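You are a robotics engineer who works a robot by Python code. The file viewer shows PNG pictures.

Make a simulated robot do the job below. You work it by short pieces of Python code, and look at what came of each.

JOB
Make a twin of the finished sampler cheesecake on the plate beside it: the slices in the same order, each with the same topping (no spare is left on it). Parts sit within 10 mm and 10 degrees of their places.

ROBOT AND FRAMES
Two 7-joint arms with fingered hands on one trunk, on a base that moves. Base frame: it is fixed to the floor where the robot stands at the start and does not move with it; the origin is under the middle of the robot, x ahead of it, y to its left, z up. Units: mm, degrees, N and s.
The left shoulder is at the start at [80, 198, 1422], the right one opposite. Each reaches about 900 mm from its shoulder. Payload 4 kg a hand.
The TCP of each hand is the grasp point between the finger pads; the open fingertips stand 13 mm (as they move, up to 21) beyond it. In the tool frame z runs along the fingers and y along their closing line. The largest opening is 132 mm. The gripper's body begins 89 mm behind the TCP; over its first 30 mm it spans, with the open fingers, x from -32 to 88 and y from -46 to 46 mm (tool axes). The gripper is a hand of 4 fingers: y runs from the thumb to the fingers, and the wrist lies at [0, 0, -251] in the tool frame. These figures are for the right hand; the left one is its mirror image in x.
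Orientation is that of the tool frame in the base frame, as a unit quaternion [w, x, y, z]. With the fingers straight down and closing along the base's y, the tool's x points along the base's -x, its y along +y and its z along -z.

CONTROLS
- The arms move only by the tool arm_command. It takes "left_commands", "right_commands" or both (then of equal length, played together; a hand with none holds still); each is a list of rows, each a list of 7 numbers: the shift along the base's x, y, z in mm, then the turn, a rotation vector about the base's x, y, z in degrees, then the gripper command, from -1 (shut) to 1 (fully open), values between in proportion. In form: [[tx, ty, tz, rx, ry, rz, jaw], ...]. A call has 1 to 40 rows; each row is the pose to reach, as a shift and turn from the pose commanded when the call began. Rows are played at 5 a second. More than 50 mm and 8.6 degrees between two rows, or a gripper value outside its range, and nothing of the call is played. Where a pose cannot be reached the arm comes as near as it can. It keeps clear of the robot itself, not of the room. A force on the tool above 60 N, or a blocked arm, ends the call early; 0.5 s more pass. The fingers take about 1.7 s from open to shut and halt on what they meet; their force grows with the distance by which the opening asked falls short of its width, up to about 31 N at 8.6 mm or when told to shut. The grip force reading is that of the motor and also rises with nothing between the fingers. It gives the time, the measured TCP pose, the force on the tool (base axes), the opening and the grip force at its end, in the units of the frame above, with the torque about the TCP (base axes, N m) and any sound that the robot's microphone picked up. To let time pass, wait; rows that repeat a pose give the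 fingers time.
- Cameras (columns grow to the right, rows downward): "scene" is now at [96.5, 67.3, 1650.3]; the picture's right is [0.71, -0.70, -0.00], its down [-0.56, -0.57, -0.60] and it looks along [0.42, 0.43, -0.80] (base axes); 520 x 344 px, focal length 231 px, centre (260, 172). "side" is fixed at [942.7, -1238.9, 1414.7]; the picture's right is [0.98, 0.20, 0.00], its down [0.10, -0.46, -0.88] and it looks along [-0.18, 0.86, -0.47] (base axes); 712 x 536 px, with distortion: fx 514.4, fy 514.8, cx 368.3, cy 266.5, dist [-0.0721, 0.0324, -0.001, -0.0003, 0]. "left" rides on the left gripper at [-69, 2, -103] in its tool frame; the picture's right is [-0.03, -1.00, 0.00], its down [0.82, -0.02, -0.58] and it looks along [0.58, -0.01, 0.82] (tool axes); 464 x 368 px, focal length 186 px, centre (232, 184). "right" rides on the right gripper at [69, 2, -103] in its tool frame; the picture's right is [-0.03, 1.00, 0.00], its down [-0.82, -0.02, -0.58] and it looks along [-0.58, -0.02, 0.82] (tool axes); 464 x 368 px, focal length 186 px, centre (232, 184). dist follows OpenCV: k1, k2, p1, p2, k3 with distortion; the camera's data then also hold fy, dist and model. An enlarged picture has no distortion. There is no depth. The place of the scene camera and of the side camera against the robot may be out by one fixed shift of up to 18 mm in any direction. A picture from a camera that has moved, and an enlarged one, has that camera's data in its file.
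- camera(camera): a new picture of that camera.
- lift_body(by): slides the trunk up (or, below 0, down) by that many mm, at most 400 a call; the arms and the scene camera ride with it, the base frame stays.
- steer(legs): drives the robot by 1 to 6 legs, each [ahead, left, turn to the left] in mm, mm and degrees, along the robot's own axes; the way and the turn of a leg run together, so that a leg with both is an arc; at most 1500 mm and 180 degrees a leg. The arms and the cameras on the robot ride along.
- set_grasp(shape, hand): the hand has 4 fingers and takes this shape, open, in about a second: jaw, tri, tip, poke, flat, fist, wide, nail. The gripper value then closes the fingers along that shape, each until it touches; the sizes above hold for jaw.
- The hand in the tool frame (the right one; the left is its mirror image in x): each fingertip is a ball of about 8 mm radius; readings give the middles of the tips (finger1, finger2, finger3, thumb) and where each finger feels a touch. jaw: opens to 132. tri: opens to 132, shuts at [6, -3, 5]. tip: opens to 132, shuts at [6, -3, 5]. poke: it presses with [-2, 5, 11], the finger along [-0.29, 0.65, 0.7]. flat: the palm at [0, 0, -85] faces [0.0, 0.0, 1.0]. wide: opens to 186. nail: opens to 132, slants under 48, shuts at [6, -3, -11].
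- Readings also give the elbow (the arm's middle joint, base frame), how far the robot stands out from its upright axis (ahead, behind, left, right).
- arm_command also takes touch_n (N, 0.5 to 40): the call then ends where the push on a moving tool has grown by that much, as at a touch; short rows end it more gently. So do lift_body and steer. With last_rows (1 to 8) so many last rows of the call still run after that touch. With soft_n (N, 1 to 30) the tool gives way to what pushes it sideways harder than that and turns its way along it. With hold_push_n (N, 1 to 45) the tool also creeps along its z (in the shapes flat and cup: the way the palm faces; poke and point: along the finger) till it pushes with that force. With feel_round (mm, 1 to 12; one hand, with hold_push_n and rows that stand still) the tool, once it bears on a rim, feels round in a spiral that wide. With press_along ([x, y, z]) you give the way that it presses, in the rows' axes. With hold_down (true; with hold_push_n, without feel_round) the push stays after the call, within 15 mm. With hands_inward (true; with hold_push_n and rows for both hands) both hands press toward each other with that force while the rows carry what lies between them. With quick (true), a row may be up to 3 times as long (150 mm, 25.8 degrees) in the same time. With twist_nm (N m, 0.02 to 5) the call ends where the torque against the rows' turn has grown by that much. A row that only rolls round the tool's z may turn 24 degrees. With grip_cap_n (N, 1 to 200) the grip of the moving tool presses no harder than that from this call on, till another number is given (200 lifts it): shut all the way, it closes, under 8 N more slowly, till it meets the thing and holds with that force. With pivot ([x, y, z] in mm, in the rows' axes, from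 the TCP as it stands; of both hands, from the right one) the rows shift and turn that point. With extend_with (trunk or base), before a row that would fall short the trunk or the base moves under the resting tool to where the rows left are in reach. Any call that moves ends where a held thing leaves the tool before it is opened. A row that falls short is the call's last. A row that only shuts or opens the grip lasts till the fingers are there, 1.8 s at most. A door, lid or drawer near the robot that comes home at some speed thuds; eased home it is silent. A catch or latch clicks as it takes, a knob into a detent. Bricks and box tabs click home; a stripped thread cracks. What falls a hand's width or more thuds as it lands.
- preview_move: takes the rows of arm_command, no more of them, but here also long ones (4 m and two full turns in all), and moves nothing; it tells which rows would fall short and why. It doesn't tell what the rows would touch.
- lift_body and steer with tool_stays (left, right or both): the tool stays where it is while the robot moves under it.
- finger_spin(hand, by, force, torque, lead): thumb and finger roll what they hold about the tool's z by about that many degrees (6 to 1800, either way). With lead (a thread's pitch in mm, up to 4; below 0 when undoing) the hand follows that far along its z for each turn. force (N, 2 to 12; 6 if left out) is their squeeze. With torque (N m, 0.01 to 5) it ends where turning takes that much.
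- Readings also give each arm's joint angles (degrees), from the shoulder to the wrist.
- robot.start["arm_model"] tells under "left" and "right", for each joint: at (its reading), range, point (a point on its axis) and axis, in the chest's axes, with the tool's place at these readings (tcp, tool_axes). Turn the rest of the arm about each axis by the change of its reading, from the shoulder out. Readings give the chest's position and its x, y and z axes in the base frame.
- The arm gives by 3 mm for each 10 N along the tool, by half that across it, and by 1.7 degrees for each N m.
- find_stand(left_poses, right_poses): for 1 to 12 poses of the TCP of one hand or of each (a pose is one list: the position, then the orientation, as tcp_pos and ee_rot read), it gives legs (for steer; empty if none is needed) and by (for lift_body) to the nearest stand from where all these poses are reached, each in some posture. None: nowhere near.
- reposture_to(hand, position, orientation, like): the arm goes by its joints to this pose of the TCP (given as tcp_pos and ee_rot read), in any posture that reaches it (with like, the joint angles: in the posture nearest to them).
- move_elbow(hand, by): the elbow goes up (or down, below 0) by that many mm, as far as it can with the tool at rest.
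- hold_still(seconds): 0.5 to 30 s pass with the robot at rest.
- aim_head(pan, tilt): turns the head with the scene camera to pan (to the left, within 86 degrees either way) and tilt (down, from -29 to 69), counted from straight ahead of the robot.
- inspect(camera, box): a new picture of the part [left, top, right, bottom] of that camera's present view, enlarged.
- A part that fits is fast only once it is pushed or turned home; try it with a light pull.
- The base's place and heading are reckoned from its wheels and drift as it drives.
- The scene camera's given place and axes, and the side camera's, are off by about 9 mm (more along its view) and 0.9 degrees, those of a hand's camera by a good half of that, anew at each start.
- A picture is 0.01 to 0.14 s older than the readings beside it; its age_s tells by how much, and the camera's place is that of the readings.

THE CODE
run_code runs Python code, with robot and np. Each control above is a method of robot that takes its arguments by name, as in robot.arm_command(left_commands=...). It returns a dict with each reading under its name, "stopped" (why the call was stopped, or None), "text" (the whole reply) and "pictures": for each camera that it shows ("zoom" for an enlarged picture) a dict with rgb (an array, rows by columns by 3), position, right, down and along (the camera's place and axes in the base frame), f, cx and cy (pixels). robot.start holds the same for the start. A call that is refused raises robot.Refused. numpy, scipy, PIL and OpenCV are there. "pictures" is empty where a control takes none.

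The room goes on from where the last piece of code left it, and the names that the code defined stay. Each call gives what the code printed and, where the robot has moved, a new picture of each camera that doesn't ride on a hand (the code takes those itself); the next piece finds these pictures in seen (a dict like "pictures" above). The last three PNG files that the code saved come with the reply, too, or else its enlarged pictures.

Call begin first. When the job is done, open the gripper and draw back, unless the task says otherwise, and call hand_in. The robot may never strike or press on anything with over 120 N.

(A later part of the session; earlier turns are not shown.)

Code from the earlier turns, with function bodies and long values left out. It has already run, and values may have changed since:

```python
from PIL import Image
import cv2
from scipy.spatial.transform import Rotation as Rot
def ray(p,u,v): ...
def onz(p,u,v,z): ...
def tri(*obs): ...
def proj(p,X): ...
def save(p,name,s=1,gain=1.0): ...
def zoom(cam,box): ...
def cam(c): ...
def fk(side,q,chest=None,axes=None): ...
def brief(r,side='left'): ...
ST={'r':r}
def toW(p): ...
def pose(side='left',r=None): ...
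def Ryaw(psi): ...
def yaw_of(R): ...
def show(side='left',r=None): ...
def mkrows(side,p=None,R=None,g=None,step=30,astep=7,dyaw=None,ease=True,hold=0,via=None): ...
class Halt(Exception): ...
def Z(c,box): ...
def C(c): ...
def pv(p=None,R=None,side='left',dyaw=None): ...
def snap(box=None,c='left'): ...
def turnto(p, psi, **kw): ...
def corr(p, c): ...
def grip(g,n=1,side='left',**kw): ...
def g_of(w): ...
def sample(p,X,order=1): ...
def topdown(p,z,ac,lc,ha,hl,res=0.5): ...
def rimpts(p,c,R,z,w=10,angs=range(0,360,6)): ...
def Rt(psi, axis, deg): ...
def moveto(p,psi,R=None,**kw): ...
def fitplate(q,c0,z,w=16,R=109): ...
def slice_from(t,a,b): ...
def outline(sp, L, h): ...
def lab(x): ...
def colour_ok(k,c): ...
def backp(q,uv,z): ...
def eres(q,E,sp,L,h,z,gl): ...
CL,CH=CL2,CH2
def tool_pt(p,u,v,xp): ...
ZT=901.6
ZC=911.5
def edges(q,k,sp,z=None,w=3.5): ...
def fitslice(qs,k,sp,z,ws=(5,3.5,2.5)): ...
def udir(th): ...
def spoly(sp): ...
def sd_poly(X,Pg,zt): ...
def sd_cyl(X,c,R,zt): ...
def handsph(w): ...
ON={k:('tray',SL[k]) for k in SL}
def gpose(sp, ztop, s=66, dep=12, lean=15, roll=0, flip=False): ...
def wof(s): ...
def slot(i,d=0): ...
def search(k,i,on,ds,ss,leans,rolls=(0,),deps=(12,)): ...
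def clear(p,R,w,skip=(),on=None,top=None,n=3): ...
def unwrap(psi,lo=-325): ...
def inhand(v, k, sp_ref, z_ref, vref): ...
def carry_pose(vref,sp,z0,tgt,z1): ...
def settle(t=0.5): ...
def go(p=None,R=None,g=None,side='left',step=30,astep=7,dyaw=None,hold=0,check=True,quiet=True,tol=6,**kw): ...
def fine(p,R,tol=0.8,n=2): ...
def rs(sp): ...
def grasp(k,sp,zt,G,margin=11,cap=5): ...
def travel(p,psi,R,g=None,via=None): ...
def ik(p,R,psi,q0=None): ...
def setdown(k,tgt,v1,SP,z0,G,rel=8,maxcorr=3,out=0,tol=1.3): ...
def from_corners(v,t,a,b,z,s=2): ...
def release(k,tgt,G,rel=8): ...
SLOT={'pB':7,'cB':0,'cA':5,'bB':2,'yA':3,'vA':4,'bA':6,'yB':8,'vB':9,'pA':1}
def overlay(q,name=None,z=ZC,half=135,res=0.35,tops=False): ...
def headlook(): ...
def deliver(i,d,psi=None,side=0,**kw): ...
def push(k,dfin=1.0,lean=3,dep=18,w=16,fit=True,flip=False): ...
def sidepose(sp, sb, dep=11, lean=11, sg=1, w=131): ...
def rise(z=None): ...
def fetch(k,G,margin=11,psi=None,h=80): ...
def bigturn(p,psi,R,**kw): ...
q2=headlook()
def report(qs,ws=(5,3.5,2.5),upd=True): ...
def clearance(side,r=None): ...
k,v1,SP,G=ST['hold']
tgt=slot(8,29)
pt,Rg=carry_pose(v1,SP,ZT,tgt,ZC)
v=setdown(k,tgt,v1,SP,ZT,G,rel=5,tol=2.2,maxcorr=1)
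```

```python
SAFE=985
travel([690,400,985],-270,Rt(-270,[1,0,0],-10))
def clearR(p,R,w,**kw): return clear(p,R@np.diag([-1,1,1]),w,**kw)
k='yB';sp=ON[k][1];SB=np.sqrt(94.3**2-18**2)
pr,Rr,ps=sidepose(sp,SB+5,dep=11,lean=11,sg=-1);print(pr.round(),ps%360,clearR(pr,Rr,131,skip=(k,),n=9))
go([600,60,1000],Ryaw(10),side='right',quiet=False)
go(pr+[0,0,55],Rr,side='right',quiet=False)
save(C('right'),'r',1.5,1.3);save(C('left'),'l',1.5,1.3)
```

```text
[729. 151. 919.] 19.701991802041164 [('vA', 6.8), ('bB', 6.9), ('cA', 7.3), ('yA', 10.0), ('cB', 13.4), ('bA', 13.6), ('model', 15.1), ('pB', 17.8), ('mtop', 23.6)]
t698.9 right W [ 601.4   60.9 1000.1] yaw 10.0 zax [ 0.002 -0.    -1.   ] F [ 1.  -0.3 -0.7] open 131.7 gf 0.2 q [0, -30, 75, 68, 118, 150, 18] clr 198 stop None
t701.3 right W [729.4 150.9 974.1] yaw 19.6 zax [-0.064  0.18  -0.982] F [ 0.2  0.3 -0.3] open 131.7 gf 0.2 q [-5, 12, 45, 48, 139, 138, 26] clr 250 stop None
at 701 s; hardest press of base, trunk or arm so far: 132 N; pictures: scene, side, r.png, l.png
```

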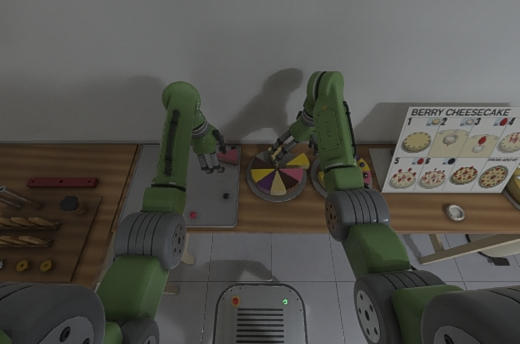

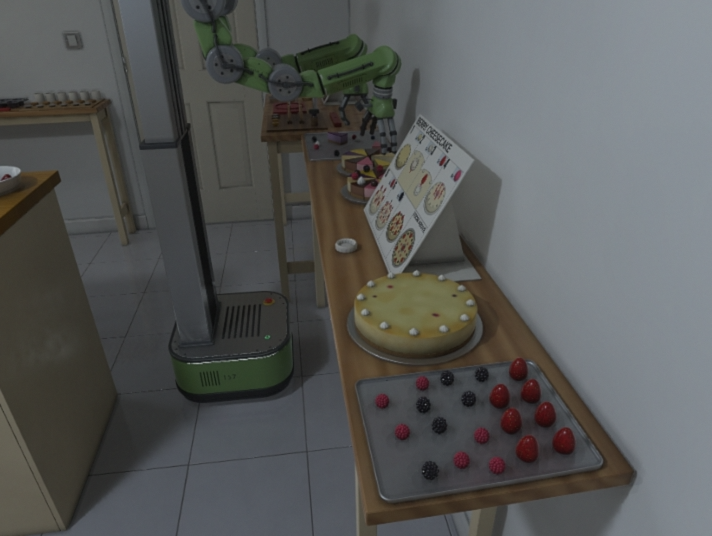

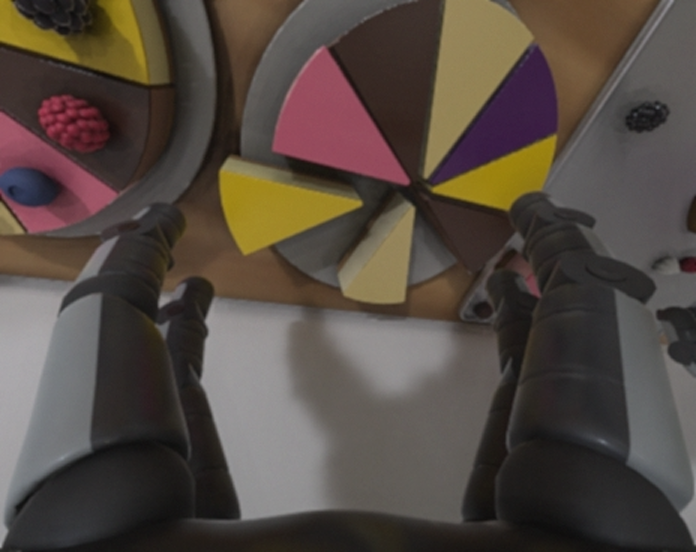

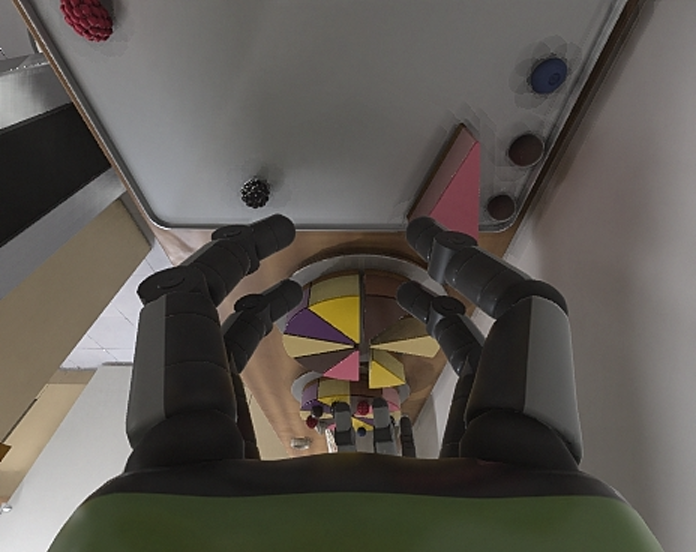

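```python
def fineR(p,R,tol=0.9,n=2):
    for _ in range(n):
        if np.linalg.norm(pose('right')[0]-p)<tol: break
        go(p,R,side='right',check=False)
def marks(q,X,name,s=2,gain=1.4):
    im=cv2.resize(np.clip(q['rgb']*gain,0,255).astype(np.uint8),None,fx=s,fy=s,interpolation=cv2.INTER_CUBIC)
    for u,v in proj(q,X)*s: cv2.drawMarker(im,(int(u),int(v)),(0,255,0),cv2.MARKER_CROSS,12,1)
    Image.fromarray(im).save(name+'.png')
def tipsW(side):
    p,R=pose(side);return p+np.array(ST['r'][side+'_fingertips'])@R.T
go(pr+[0,0,24],Rr,side='right',step=10);fineR(pr+[0,0,24],Rr)
marks(corr(Z('left',[180,210,300,305]),CL),tipsW('right'),'l')
go(pr,Rr,side='right',step=4,touch_n=3,quiet=False);fineR(pr,Rr,n=1)
marks(corr(Z('scene',[255,135,325,200]),CH),tipsW('right'),'h');save(C('right'),'r',1.5,1.3)
```

```text
t708.4 right W [730.5 151.3 918.7] yaw 19.7 zax [-0.069  0.185 -0.98 ] F [-0.7  0.1 -0.1] open 131.7 gf 0.0 q [-5, 15, 35, 48, 147, 126, 33] clr 258 stop None
at 709 s; hardest press of base, trunk or arm so far: 132 N; pictures: scene, side, l.png, h.png, r.png
```

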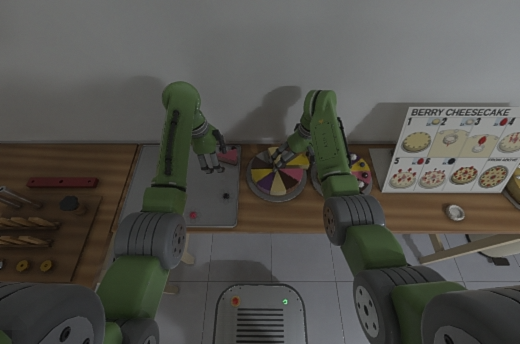

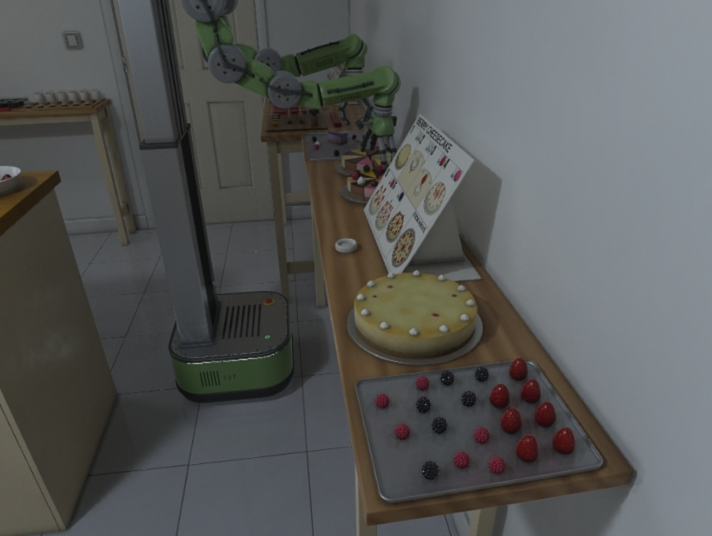

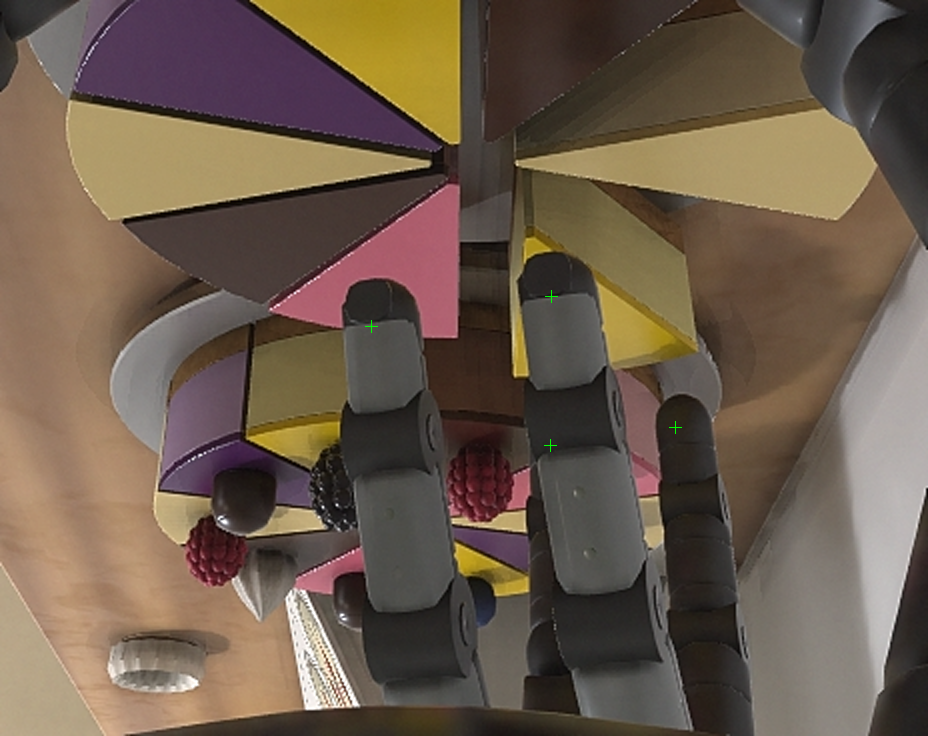

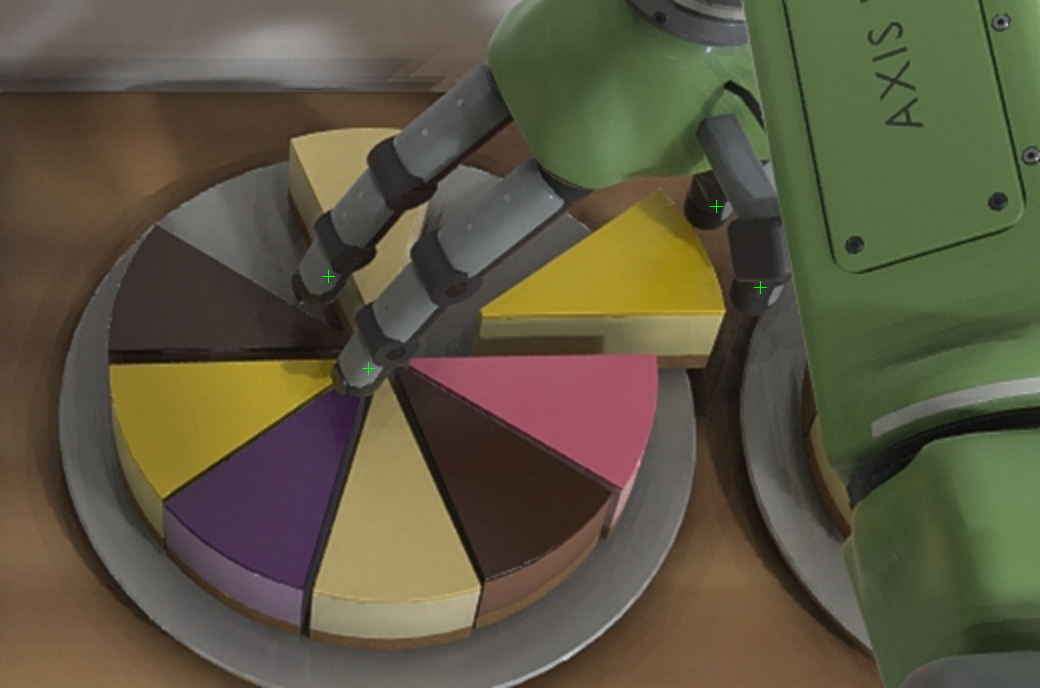

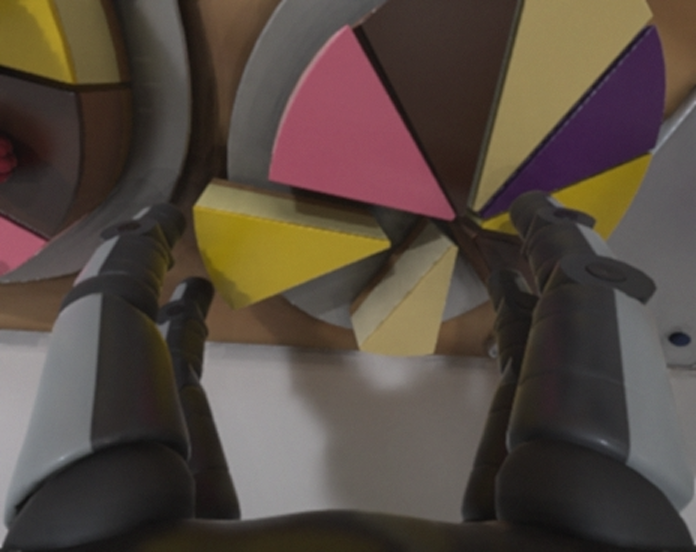

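```python
def measure(k,guess,q=None):
    q=headlook() if q is None else q
    s2,n,e=fitslice(q,k,guess,ZC,ws=(6,4,2.5));t=slot(SLOT[k]);u=udir(t[2])[:2];vv=np.array([-u[1],u[0]])
    c=s2[:2]+udir(s2[2])[:2]*56-t[:2]-u*56
    print(' ',k,'radial %.1f side %.1f (point %.1f) turn %.1f'%(c@u,c@vv,(s2-t)[:2]@vv,(s2[2]-t[2]+180)%360-180),n,e)
    return s2,c@u,c@vv,q
t=slot(8,12);p1,R1,_=sidepose(t,SB,dep=11,lean=11,sg=-1)
go(p1,R1,side='right',step=2.5,astep=0.5,touch_n=5,quiet=False);print((pose('right')[0]-p1).round(1))
s2,rad,sid,q=measure('yB',t);overlay(q,'ov')
```

```text
t712.7 right W [716.6 172.9 919.7] yaw 19.6 zax [-0.059  0.178 -0.982] F [ 0.8 -0.1  0.6] open 131.8 gf 0.0 q [-8, 12, 37, 51, 146, 127, 35] clr 246 stop None
[-2.1  1.9  0.3]
  yB radial 9.3 side 0.4 (point -0.5) turn 0.9 [13, 17, 0] 0.07
at 713 s; hardest press of base, trunk or arm so far: 132 N; pictures: scene, side, ov.png
```

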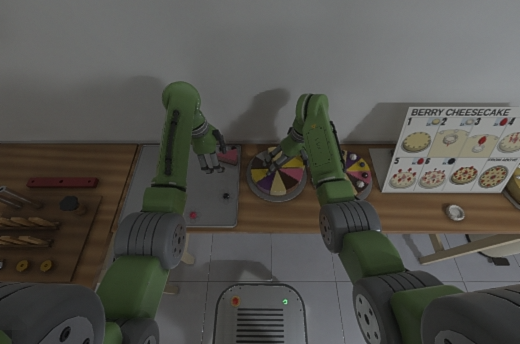

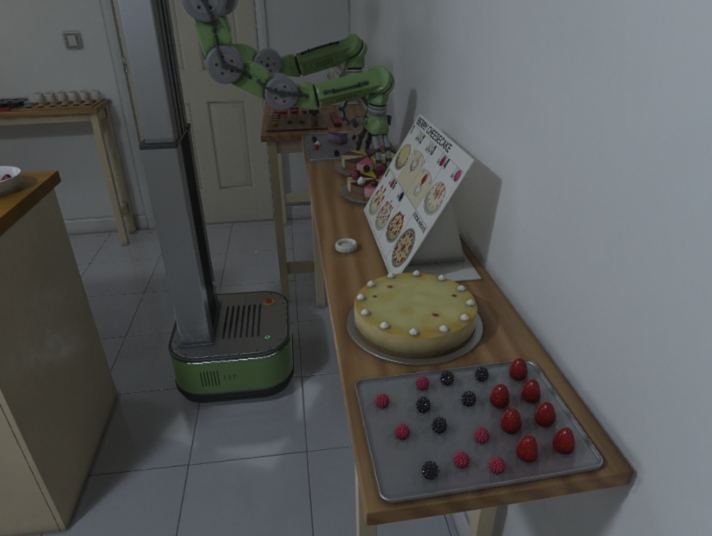

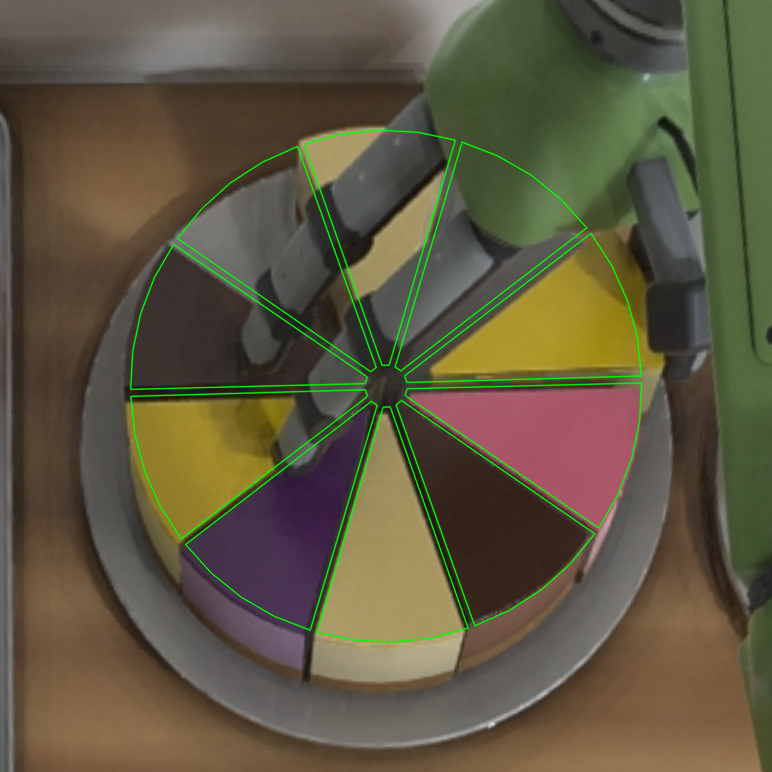

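```python
u=udir(slot(8)[2]);vv=udir(slot(8)[2]+90)
p0,Ra=pose('right');go(p0-u*6-vv*0.8,R1,side='right',step=1.5,touch_n=5,check=False)
s2,rad,sid,q=measure('yB',slot(8,3))
if rad>2.2:
    p0,Ra=pose('right');go(p0-u*(rad-1.5),R1,side='right',step=1.2,touch_n=5,check=False);s2,rad,sid,q=measure('yB',slot(8,1))
def parkR():
    p0,Ra=pose('right');go([p0[0],p0[1],985],Ra,side='right',step=12)
    go([600,30,1000],Ryaw(10),side='right');go([560,-80,1000],Ryaw(0),side='right',quiet=False)
p0,Ra=pose('right');go(p0+u*6,Ra,side='right',step=3,check=False);parkR()
ON['yB']=('plate',s2)
q2=headlook();report(q2);overlay(q2,'ov')
o=search('vB',9,ON,[24,27,30],[66,69],[4,10,16],[0],[11])
for t in o[:5]: print('   ',t)
```

```text
yB radial 2.6 side -0.2 (point -1.4) turn 1.2 [14, 17, 0] 0.04
  yB radial 2.4 side -0.2 (point -1.2) turn 1.1 [13, 17, 0] 0.04
t725.5 right W [558.4 -79.5 999.8] yaw 0.2 zax [-0.006 -0.001 -1.   ] F [ 0.2  0.2 -0.1] open 131.8 gf 0.1 q [24, -33, 76, 70, 119, 149, 5] clr 161 stop None
cB 0 radial 1.8 side 1.2 (point 1.2) turn 0.0 [17, 17, 10] 0.1
cA 5 radial 1.9 side -1.1 (point -1.2) turn 0.0 [17, 17, 8] 0.1
yA 3 radial 2.6 side 1.2 (point 0.7) turn 0.5 [17, 17, 10] 0.09
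yB 8 radial 2.2 side 0.0 (point -1.2) turn 1.2 [17, 17, 10] 0.17
bA 6 radial -7.0 side -1.5 (point -1.6) turn 0.1 [17, 17, 0] 0.06
pB 7 radial 1.2 side -1.1 (point -1.2) turn 0.1 [17, 17, 10] 0.05
    (5.6, 30, 69, 16, 0, 11, ('floor', 18.4), ('yB', 5.6))
    (4.1, 27, 69, 10, 0, 11, ('ros1', 16.2), ('yB', 4.1))
    (3.8, 30, 66, 10, 0, 11, ('ros1', 17.4), ('yB', 3.8))
    (3.3, 30, 69, 10, 0, 11, ('ros1', 16.2), ('wall', 3.3))
    (2.8, 27, 69, 16, 0, 11, ('floor', 18.4), ('yB', 2.8))
at 726 s; hardest press of base, trunk or arm so far: 132 N; pictures: scene, side, ov.png
```

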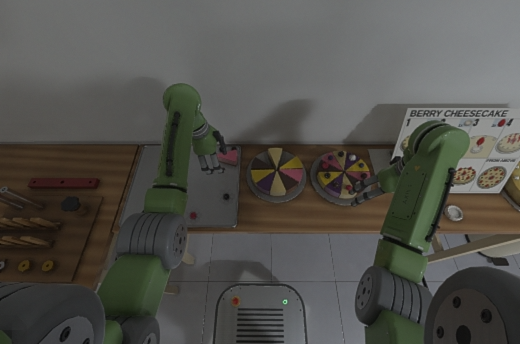

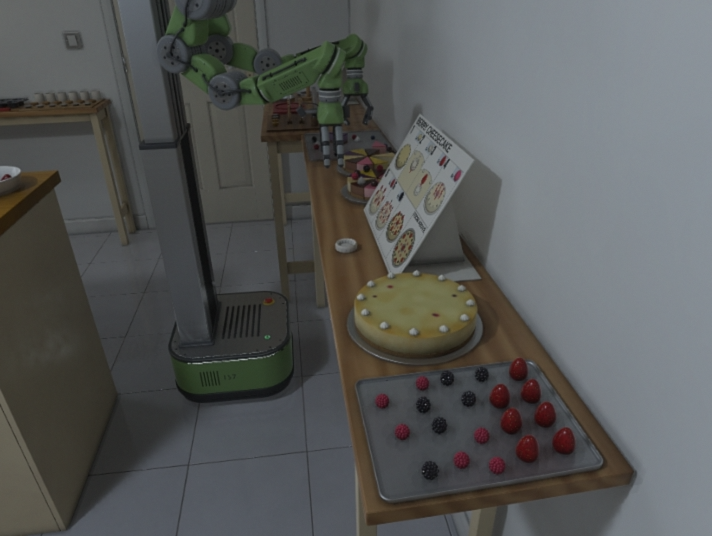

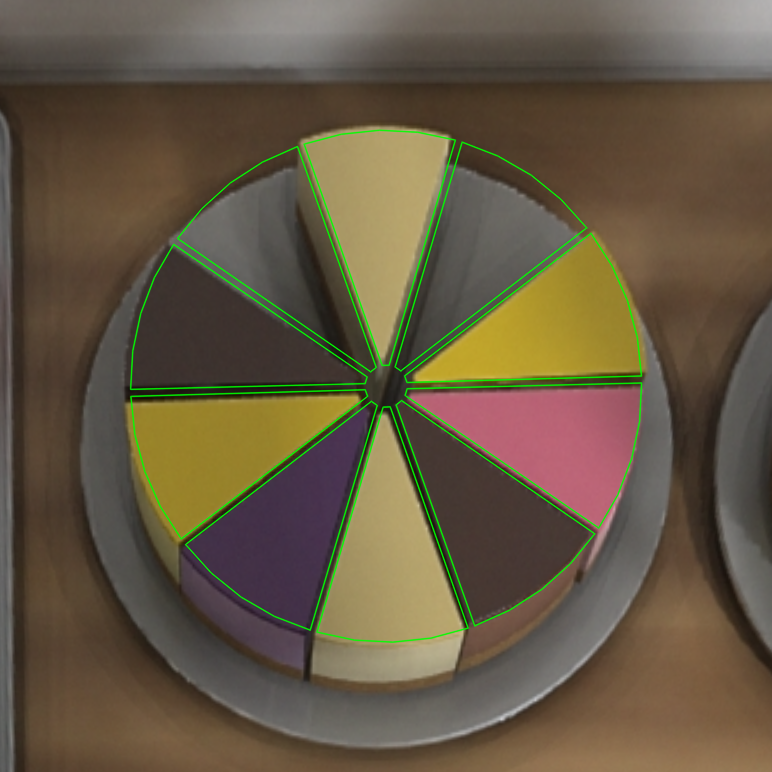

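```python
G=dict(s=68,dep=11,lean=16,roll=0)
fetch('vB',G,margin=11,h=72)
deliver(9,29,side=1,rel=5,tol=2.2,maxcorr=1)
```

```text
vB seen [595.1, 599.5, -38.5] diff [-1.6, 0.6, 0.2] [17, 17, 10] 0.11
grasp clearance [('floor', 18.4), ('ros1', 19.6), ('rasp1', 29.9)]
held [597.7, 598.0, -38.5] [0, 0, 0] 9
t741.4 left W [661.6 548.3 901.1] yaw 141.4 zax [ 0.215 -0.167 -0.962] F [-0.  -0.1 -0.4] open 24.9 gf 6.2 q [20, -21, 62, 55, 47, -106, -115] clr 176 stop None
  >> left_touch: [[-17.1, 21.9, 6.7], -, -, [-16.9, -22.1, 6.0]]
in hand [-0.8, 0.9, 0.5] [8, 6, 0] 0.03 gf 7.8
place clearance [('yB', 0.3), ('cB', 2.2), ('wall', 9.9)]
in hand [0.0, 0.0, 0.0] [0, 0, 0] 9
plate (array([705. , 204.5, 110.2]), 4, np.float64(0.12))
Traceback (most recent call last):
  File "code66", line 4, in <module>
    deliver(9,29,side=1,rel=5,tol=2.2,maxcorr=1)
    ~~~~~~~^^^^^^^^^^^^^^^^^^^^^^^^^^^^^^^^^^^^^
  File "code49", line 11, in deliver
    if np.abs(s3-SP).max()>5 or e>0.9: raise Halt('slice moved in the hand')
                                       ^^^^^^^^^^^^^^^^^^^^^^^^^^^^^^^^^^^^^
Halt: slice moved in the hand
at 752 s; hardest press of base, trunk or arm so far: 132 N; pictures: scene, side, hover.png, held.png, over.png
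```

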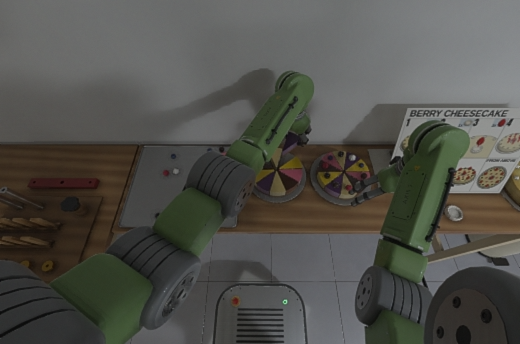

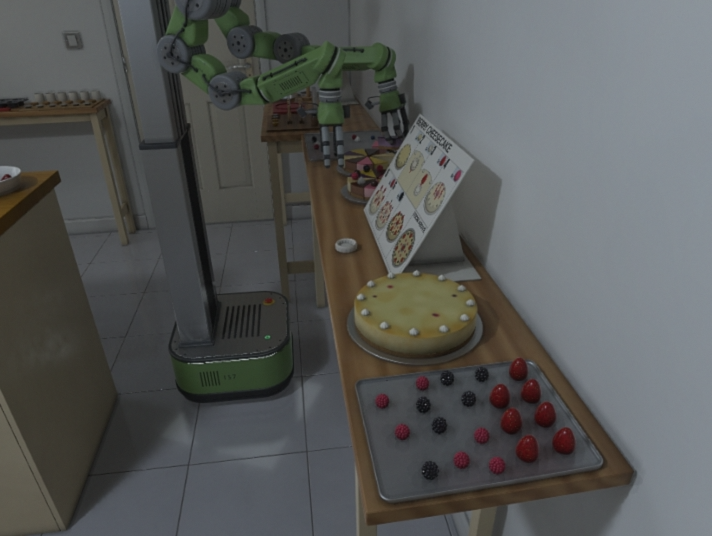

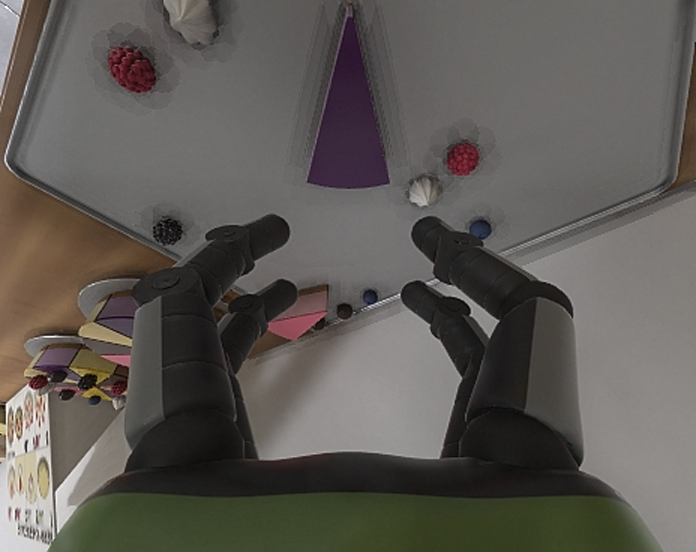

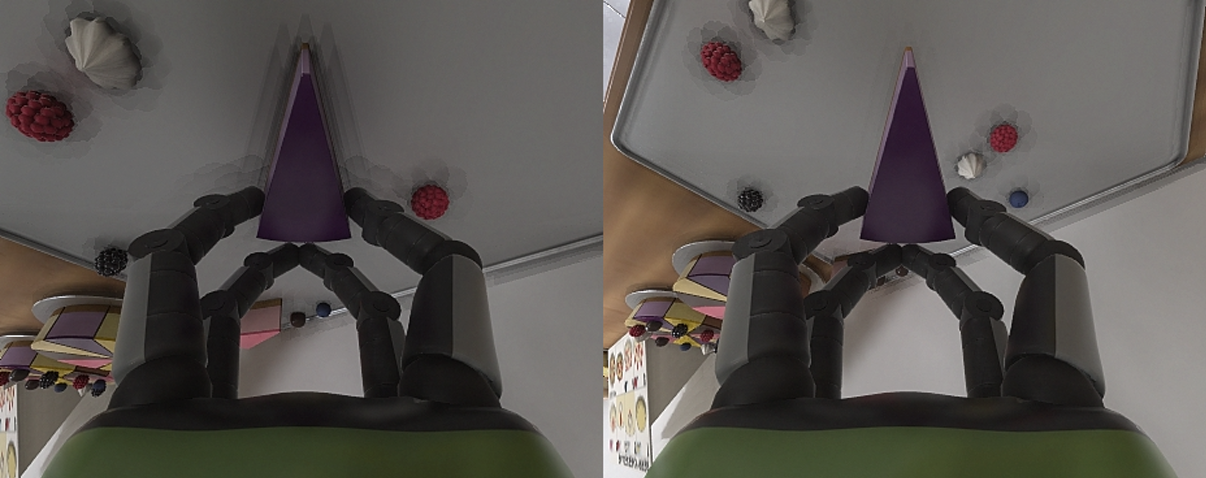

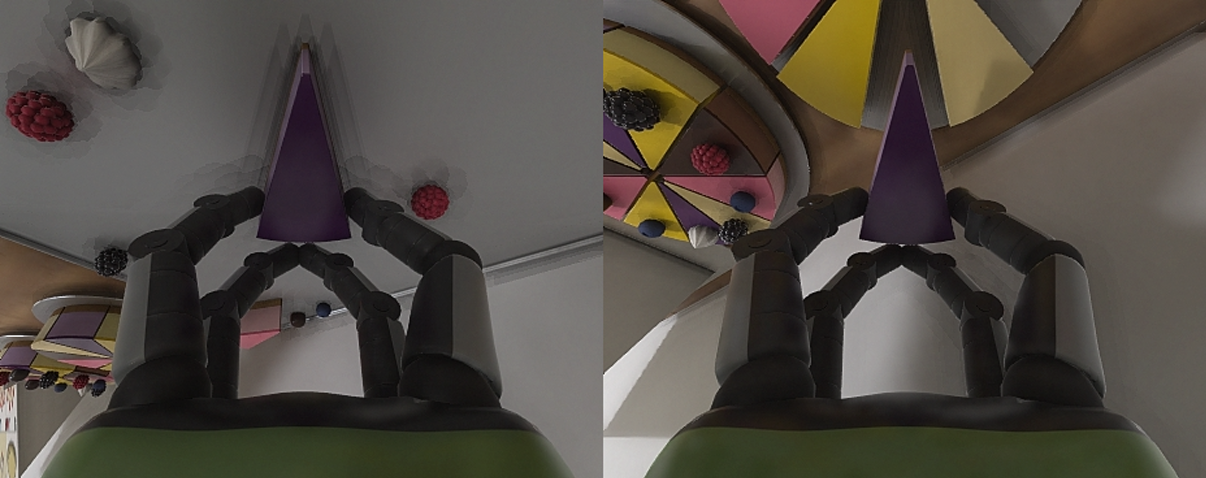

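```python
k,v1,SP,G=ST['hold']
SP=from_corners(v1,(305,72),(256,237),(351,237),ZT,s=1.3);print(rs(SP),rs(ON[k][1]))
SP=(SP+ON[k][1])/2
tgt=slot(9,30);tgt[:2]+=udir(tgt[2]+90)[:2]*1
pt,Rg=carry_pose(v1,SP,ZT,tgt,ZC);print(clear(pt,Rg,wof(68)+5,skip=(k,)))
go(pt+[0,0,52],Rg,step=12);fine(pt+[0,0,52],Rg,tol=1.0,n=2)
go(pt+[0,0,4],Rg,step=6,touch_n=3)
if ST['stop']: raise Halt('touch')
fine(pt+[0,0,4],Rg);go(pt+[0,0,-0.3],Rg,step=1.5,touch_n=2.5,quiet=False);print((pose()[0]-pt).round(1))
v=snap();save(v,'l',2,1.5)
```

```text
corners: length 77.9 width 52.3
[596.6, 598.2, -38.1] [595.1, 599.5, -38.5]
[('yB', 2.7), ('cB', 4.9), ('wall', 7.5)]
t763.4 left W [803.3 141.8 909.7] yaw 145.3 zax [ 0.224 -0.153 -0.963] F [ 0.  -0.2 -0.7] open 24.3 gf 8.2 q [-29, 41, 22, 18, 24, -77, -75] clr 259 stop None
  >> left_touch: [[-17.2, 22.1, 4.9], -, -, [-16.8, -21.6, 5.1]]
[ 0.1  0.5 -1.3]
at 763 s; hardest press of base, trunk or arm so far: 132 N; pictures: scene, side, l.png
```

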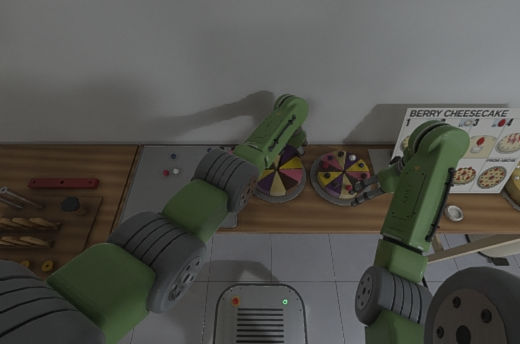

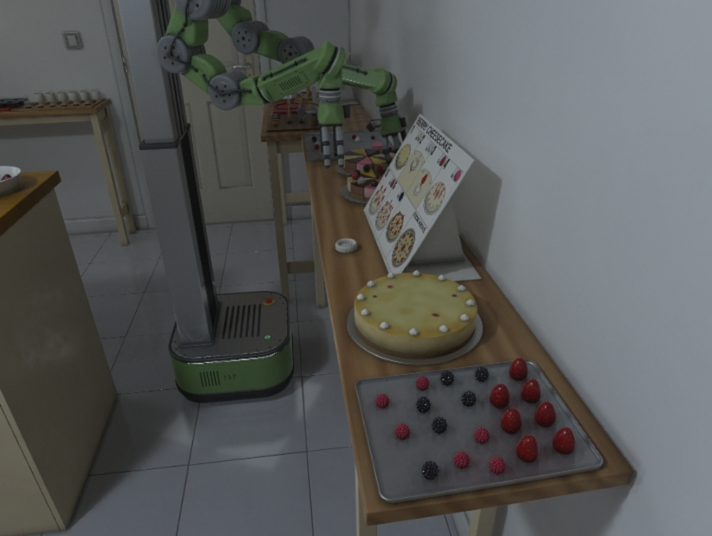

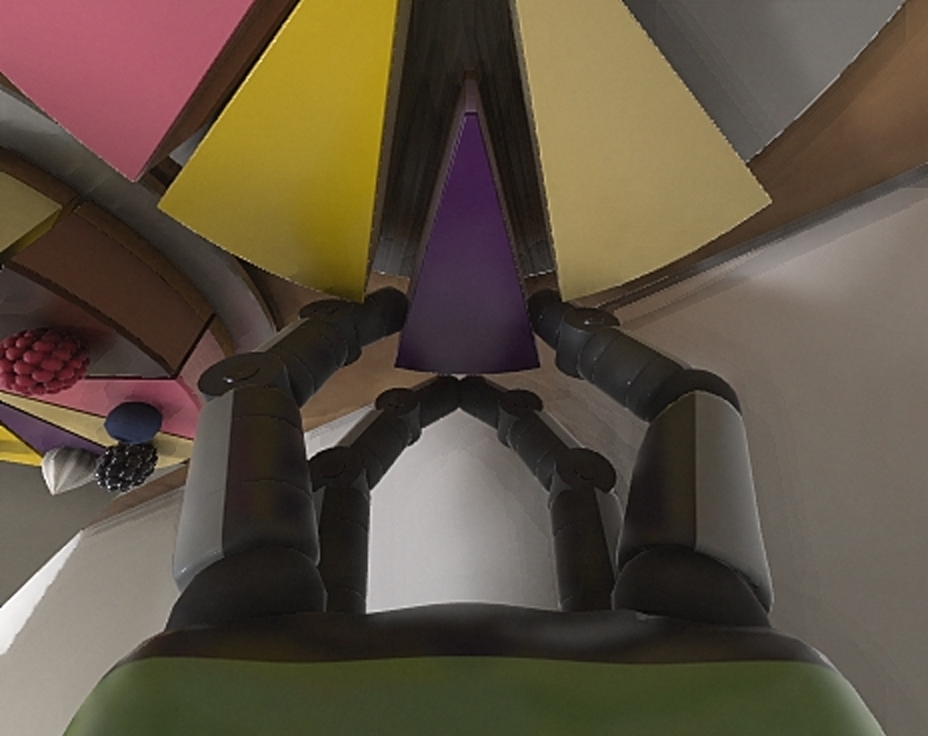

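```python
sp=from_corners(v,(470,113),(395,367),(539,368),ZC);print(rs(sp-tgt))
v=release(k,tgt,G,rel=5)
travel([690,400,985],-270,Rt(-270,[1,0,0],-10))
s2,rad,sid,q=measure('vB',tgt);overlay(q,'ov')
ON['vB']=('plate',(s2+sp)/2 if np.abs(s2-sp).max()<3 else sp);sp=ON['vB'][1];print(rs(sp-tgt))
for le,de in [(11,11),(9.5,8),(9,7)]:
    pr,Rr,ps=sidepose(sp,SB+4.5,dep=de,lean=le,sg=-1);print(le,pr.round(),ps%360,clearR(pr,Rr,131,skip=(k,),n=5))
```

```text
corners: length 79.1 width 52.0
[1.6, -0.3, -359.8]
set [736.1, 188.7, 325.9] off [1.9, 1.2, 0.4] [15, 8, 0] 0.06
  vB radial 29.8 side 2.7 (point 2.4) turn 0.2 [15, 11, 8] 0.26
[1.6, -0.3, -359.8]
11 [757. 173. 919.] 55.71163692572747 [('wall', 0.0), ('bB', 6.8), ('bA', 6.9), ('cA', 6.9), ('yA', 7.2)]
9.5 [757. 173. 921.] 55.71163692572747 [('bB', 6.0), ('cA', 6.0), ('bA', 6.2), ('yA', 6.3), ('wall', 6.6)]
9 [757. 173. 921.] 55.71163692572747 [('cA', 5.8), ('bB', 5.8), ('bA', 5.9), ('yA', 6.0), ('wall', 8.8)]
at 778 s; hardest press of base, trunk or arm so far: 132 N; pictures: scene, side, ov.png
```

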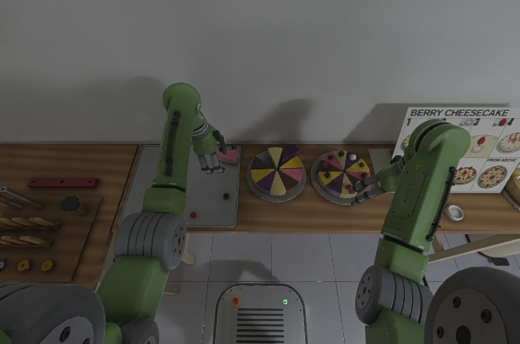

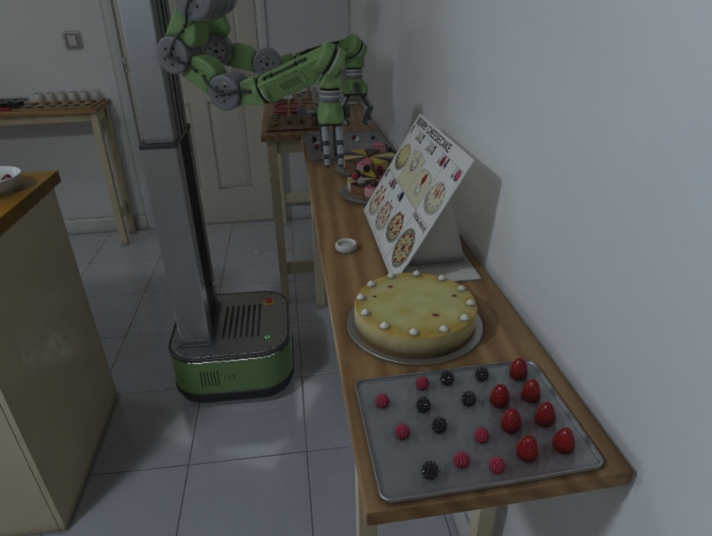

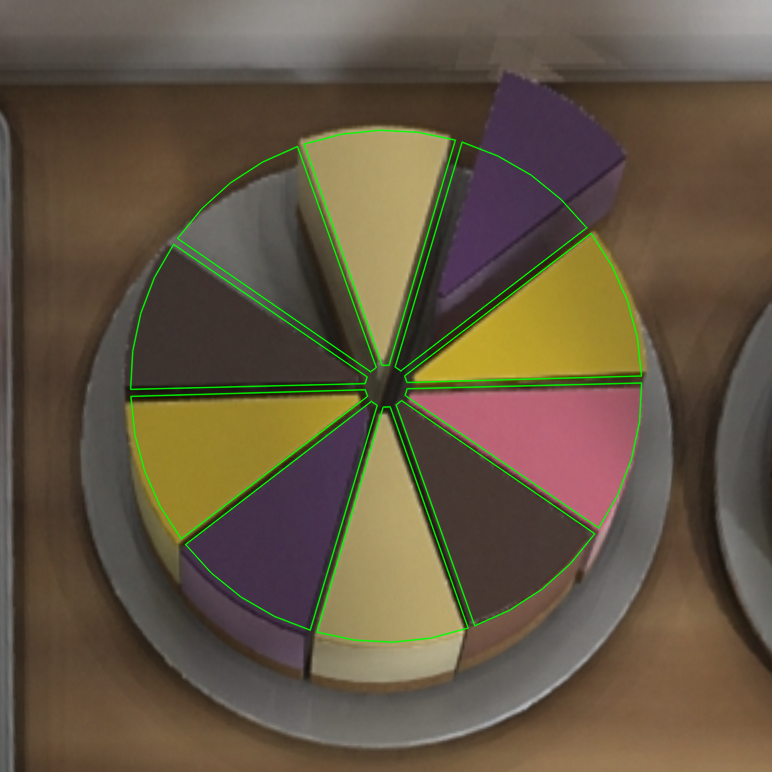

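```python
def sidepose(sp,sb,dep=11,lean=11,sg=1,w=131,roll=0):
    u=udir(sp[2]);v=np.cross([0,0,1],u);psi=sp[2]-90*sg
    R=Rot.from_rotvec(u*np.radians(roll)).as_matrix()@Rot.from_rotvec(v*np.radians(lean)).as_matrix()@Ryaw(psi)
    c=np.r_[sp[:2],ZC-dep]+u*sb
    return c-R@np.array([0,sg*(w/2+8),5]),R,psi
sp=np.r_[sp[:2],sp[2]%360];ON['vB']=('plate',sp)
KW=dict(dep=8,lean=9.5,sg=-1,roll=3)
pr,Rr,ps=sidepose(sp,SB+4.5,**KW);cl=clearR(pr,Rr,131,skip=(k,),n=12);print(cl)
assert dict(cl)['wall']>10
go([620,70,1000],Ryaw(25),side='right')
go(pr+[-25,0,55],Rr,side='right',quiet=False)
go(pr+[0,0,24],Rr,side='right',step=8,touch_n=3);fineR(pr+[0,0,24],Rr)
go(pr,Rr,side='right',step=4,touch_n=3,quiet=False)
if ST['stop']: raise Halt('touch')
t=slot(9,11);t[:2]+=udir(t[2]+90)[:2]*0.8;p1,R1,_=sidepose(t,SB,**KW)
go(p1,R1,side='right',step=2.5,astep=0.5,touch_n=5,quiet=False);print('hand radial',11+(pose('right')[0]-p1)@udir(t[2]))
s2,rad,sid,q=measure('vB',t);overlay(q,'ov');save(C('right'),'r',1.5,1.3)
```

```text
[('bA', 5.1), ('cA', 5.2), ('bB', 7.0), ('yA', 7.1), ('pB', 10.9), ('vA', 11.0), ('wall', 15.5), ('yB', 17.6), ('cB', 18.8), ('plate', 28.5), ('floor', 30.3), ('model', 82.4)]
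t784.0 right W [730.2 171.9 975.8] yaw 55.9 zax [-0.115  0.137 -0.984] F [ 0.1  0.2 -0.3] open 131.8 gf 0.0 q [-8, 16, 47, 38, 139, 134, -5] clr 257 stop None
t791.3 right W [755.6 173.2 921.9] yaw 56.1 zax [-0.107  0.137 -0.985] F [-0.3  0.2  0.2] open 131.8 gf 0.0 q [-8, 27, 30, 35, 148, 119, 2] clr 281 stop None
t794.7 right W [736.1 184.8 919.2] yaw 56.1 zax [-0.107  0.137 -0.985] F [ 0.3 -0.6 -0.5] open 131.8 gf 0.0 q [-10, 21, 34, 39, 147, 122, 3] clr 266 stop None
hand radial 12.125477382190356
  vB radial 8.9 side -4.7 (point -4.9) turn 0.3 [0, 0, 0] 9
at 795 s; hardest press of base, trunk or arm so far: 132 N; pictures: scene, side, ov.png, r.png
```

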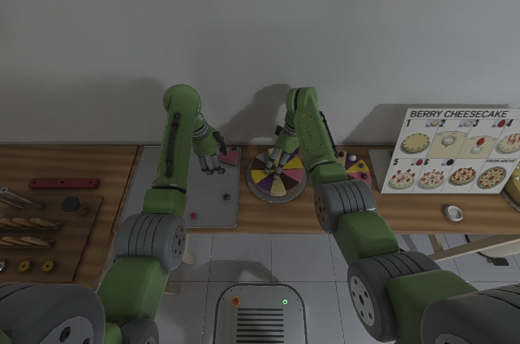

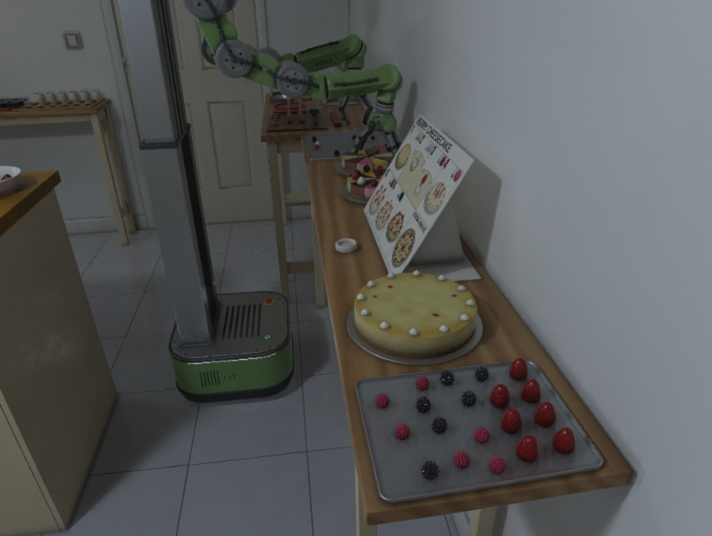

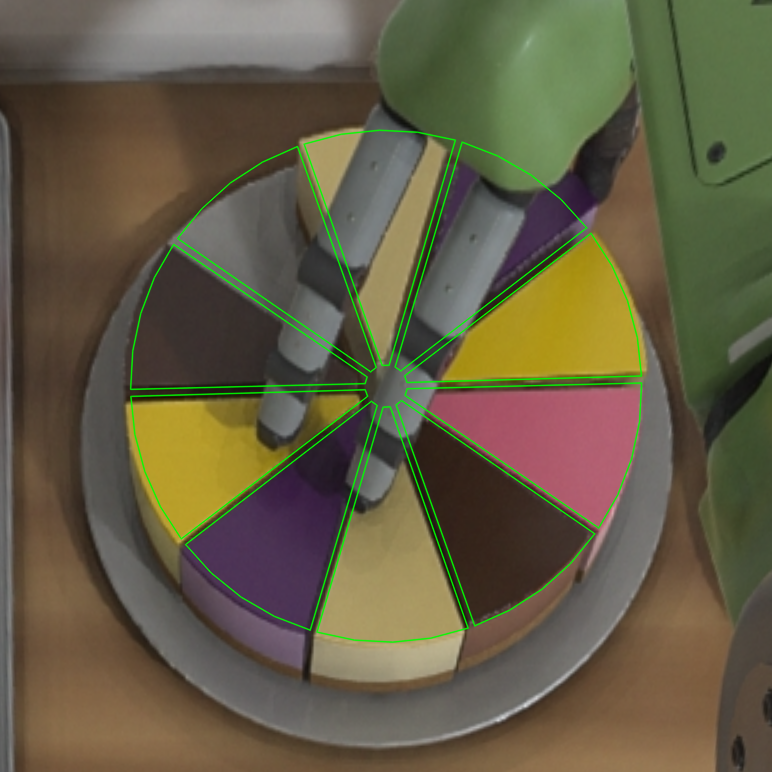

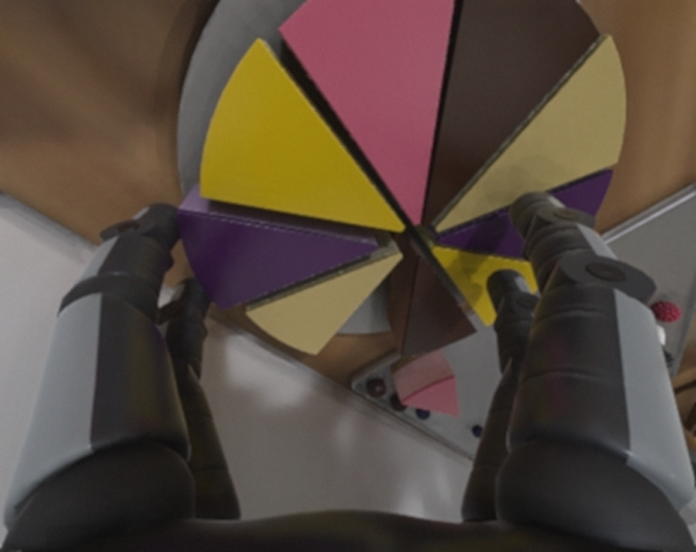

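```python
u=udir(slot(9)[2]);t=slot(9,2.5);t[:2]+=udir(t[2]+90)[:2]*0.8;p1,R1,_=sidepose(t,SB,**KW)
go(p1,R1,side='right',step=1.5,touch_n=5,check=False,quiet=False);hr=2.5+(pose('right')[0]-p1)@u;print('hand radial',hr)
if hr>2.6:
    p0,Ra=pose('right');go(p0-u*(hr-1.5),Ra,side='right',step=1,touch_n=5,check=False);print(2.5+(pose('right')[0]-p1)@u)
p0,Ra=pose('right');go(p0+u*6+[0,0,1],Ra,side='right',step=3,check=False);parkR()
ON['vB']=('plate',slot(9,1.5))
q2=headlook();report(q2);overlay(q2,'ov')
o=search('pA',1,ON,[27,30],[66,69],[4,10,16],[0],[9,11])
for t in o[:5]: print('   ',t)
```

```text
t797.5 right W [729.  190.3 920.1] yaw 56.1 zax [-0.107  0.137 -0.985] F [-0.1 -0.3  1. ] open 131.8 gf 0.0 q [-10, 18, 36, 40, 146, 123, 3] clr 260 stop None
hand radial 3.126364048461168
0.06989150629960594
t808.9 right W [559.5 -79.8 999.4] yaw -0.4 zax [-0.001 -0.004 -1.   ] F [-0.6 -0.7  0.3] open 131.8 gf 0.0 q [24, -32, 74, 71, 119, 148, 6] clr 162 stop None
cB 0 radial 1.8 side 1.5 (point 1.3) turn 0.2 [17, 17, 10] 0.07
cA 5 radial 2.0 side -1.2 (point -1.3) turn 0.0 [17, 17, 4] 0.11
yA 3 radial 2.7 side 1.3 (point 0.8) turn 0.5 [17, 17, 10] 0.08
yB 8 radial 2.0 side 0.1 (point -1.2) turn 1.3 [17, 17, 10] 0.1
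bA 6 radial -6.9 side -1.6 (point -1.7) turn 0.1 [17, 17, 0] 0.07
pB 7 radial 1.1 side -1.3 (point -1.4) turn 0.1 [17, 17, 10] 0.07
vA 4 radial -2.7 side -0.1 (point -0.4) turn 0.3 [5, 16, 0] 0.05
    (4.6, 30, 69, 16, 0, 9, ('choc2', 4.6), ('cB', 5.8))
    (4.5, 30, 69, 10, 0, 9, ('choc2', 4.5), ('wall', 5.1))
    (4.3, 27, 69, 10, 0, 9, ('choc2', 4.5), ('cB', 4.3))
    (3.9, 30, 66, 10, 0, 9, ('choc2', 5.2), ('cB', 3.9))
    (3.7, 30, 66, 10, 0, 11, ('choc2', 3.7), ('cB', 3.7))
at 809 s; hardest press of base, trunk or arm so far: 132 N; pictures: scene, side, ov.png
```

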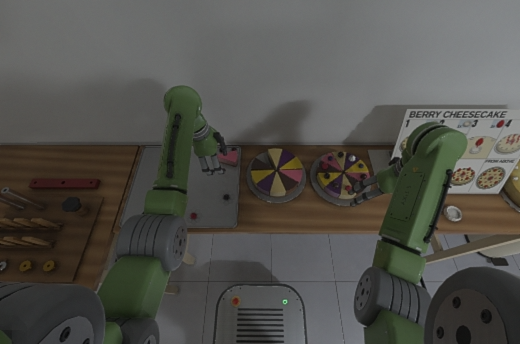

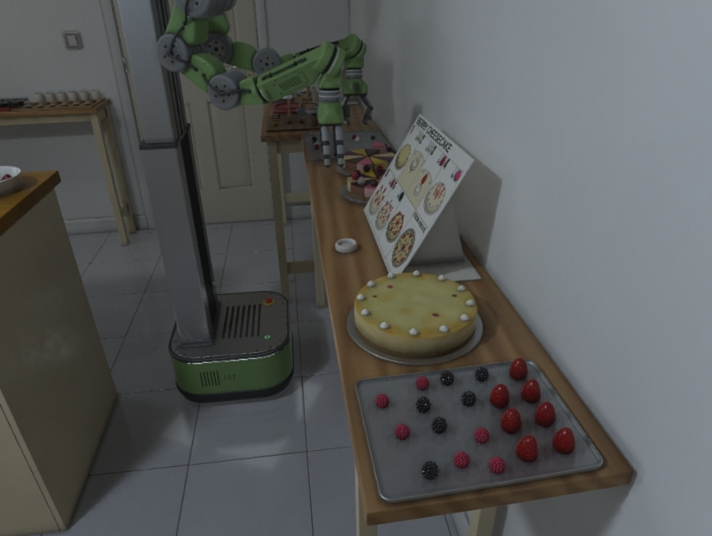

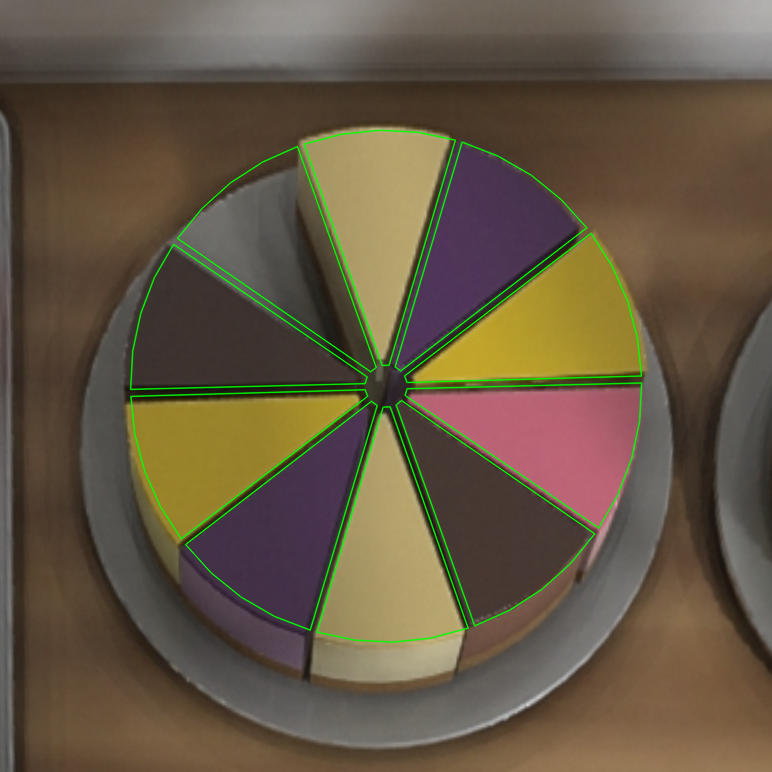

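```python
G=dict(s=68,dep=9.5,lean=14,roll=0)
fetch('pA',G,margin=10,h=75)
deliver(1,30,side=1,rel=5,tol=2.2,maxcorr=1)
```

```text
pA seen [768.6, 435.3, -90.2] diff [-0.9, -2.0, 0.0] [17, 17, 10] 0.06
grasp clearance [('choc2', 5.0), ('floor', 19.9), ('wall', 24.5)]
held [770.4, 437.1, -90.6] [17, 17, 10] 0.07
t824.3 left W [769.6 350.9 902.9] yaw 89.6 zax [ 0.    -0.241 -0.97 ] F [ 0.1 -1.   0. ] open 24.5 gf 6.8 q [-5, 21, 36, 32, 47, -106, -143] clr 271 stop None
  >> left_touch: [[-16.9, 23.6, 5.8], -, -, [-16.7, -21.6, 6.5]]
in hand [1.1, -1.0, -1.0] [17, 17, 10] 0.36 gf 8.5
place clearance [('cB', 7.0), ('bB', 7.6), ('wall', 8.0)]
in hand [0.9, -1.4, -0.9] [17, 17, 10] 0.55
plate (array([706.4, 205.2, 110. ]), 1, np.float64(0.0))
 at [1.2, 0.3, -0.6] [17, 17, 10] 0.19 F [0.1, -0.2, 0.1] z 0.3
set [732.9, 227.0, 36.9] off [0.8, 0.8, -0.6] [17, 17, 10] 0.12
at 853 s; hardest press of base, trunk or arm so far: 132 N; pictures: scene, side, held.png, over.png, set.png
```

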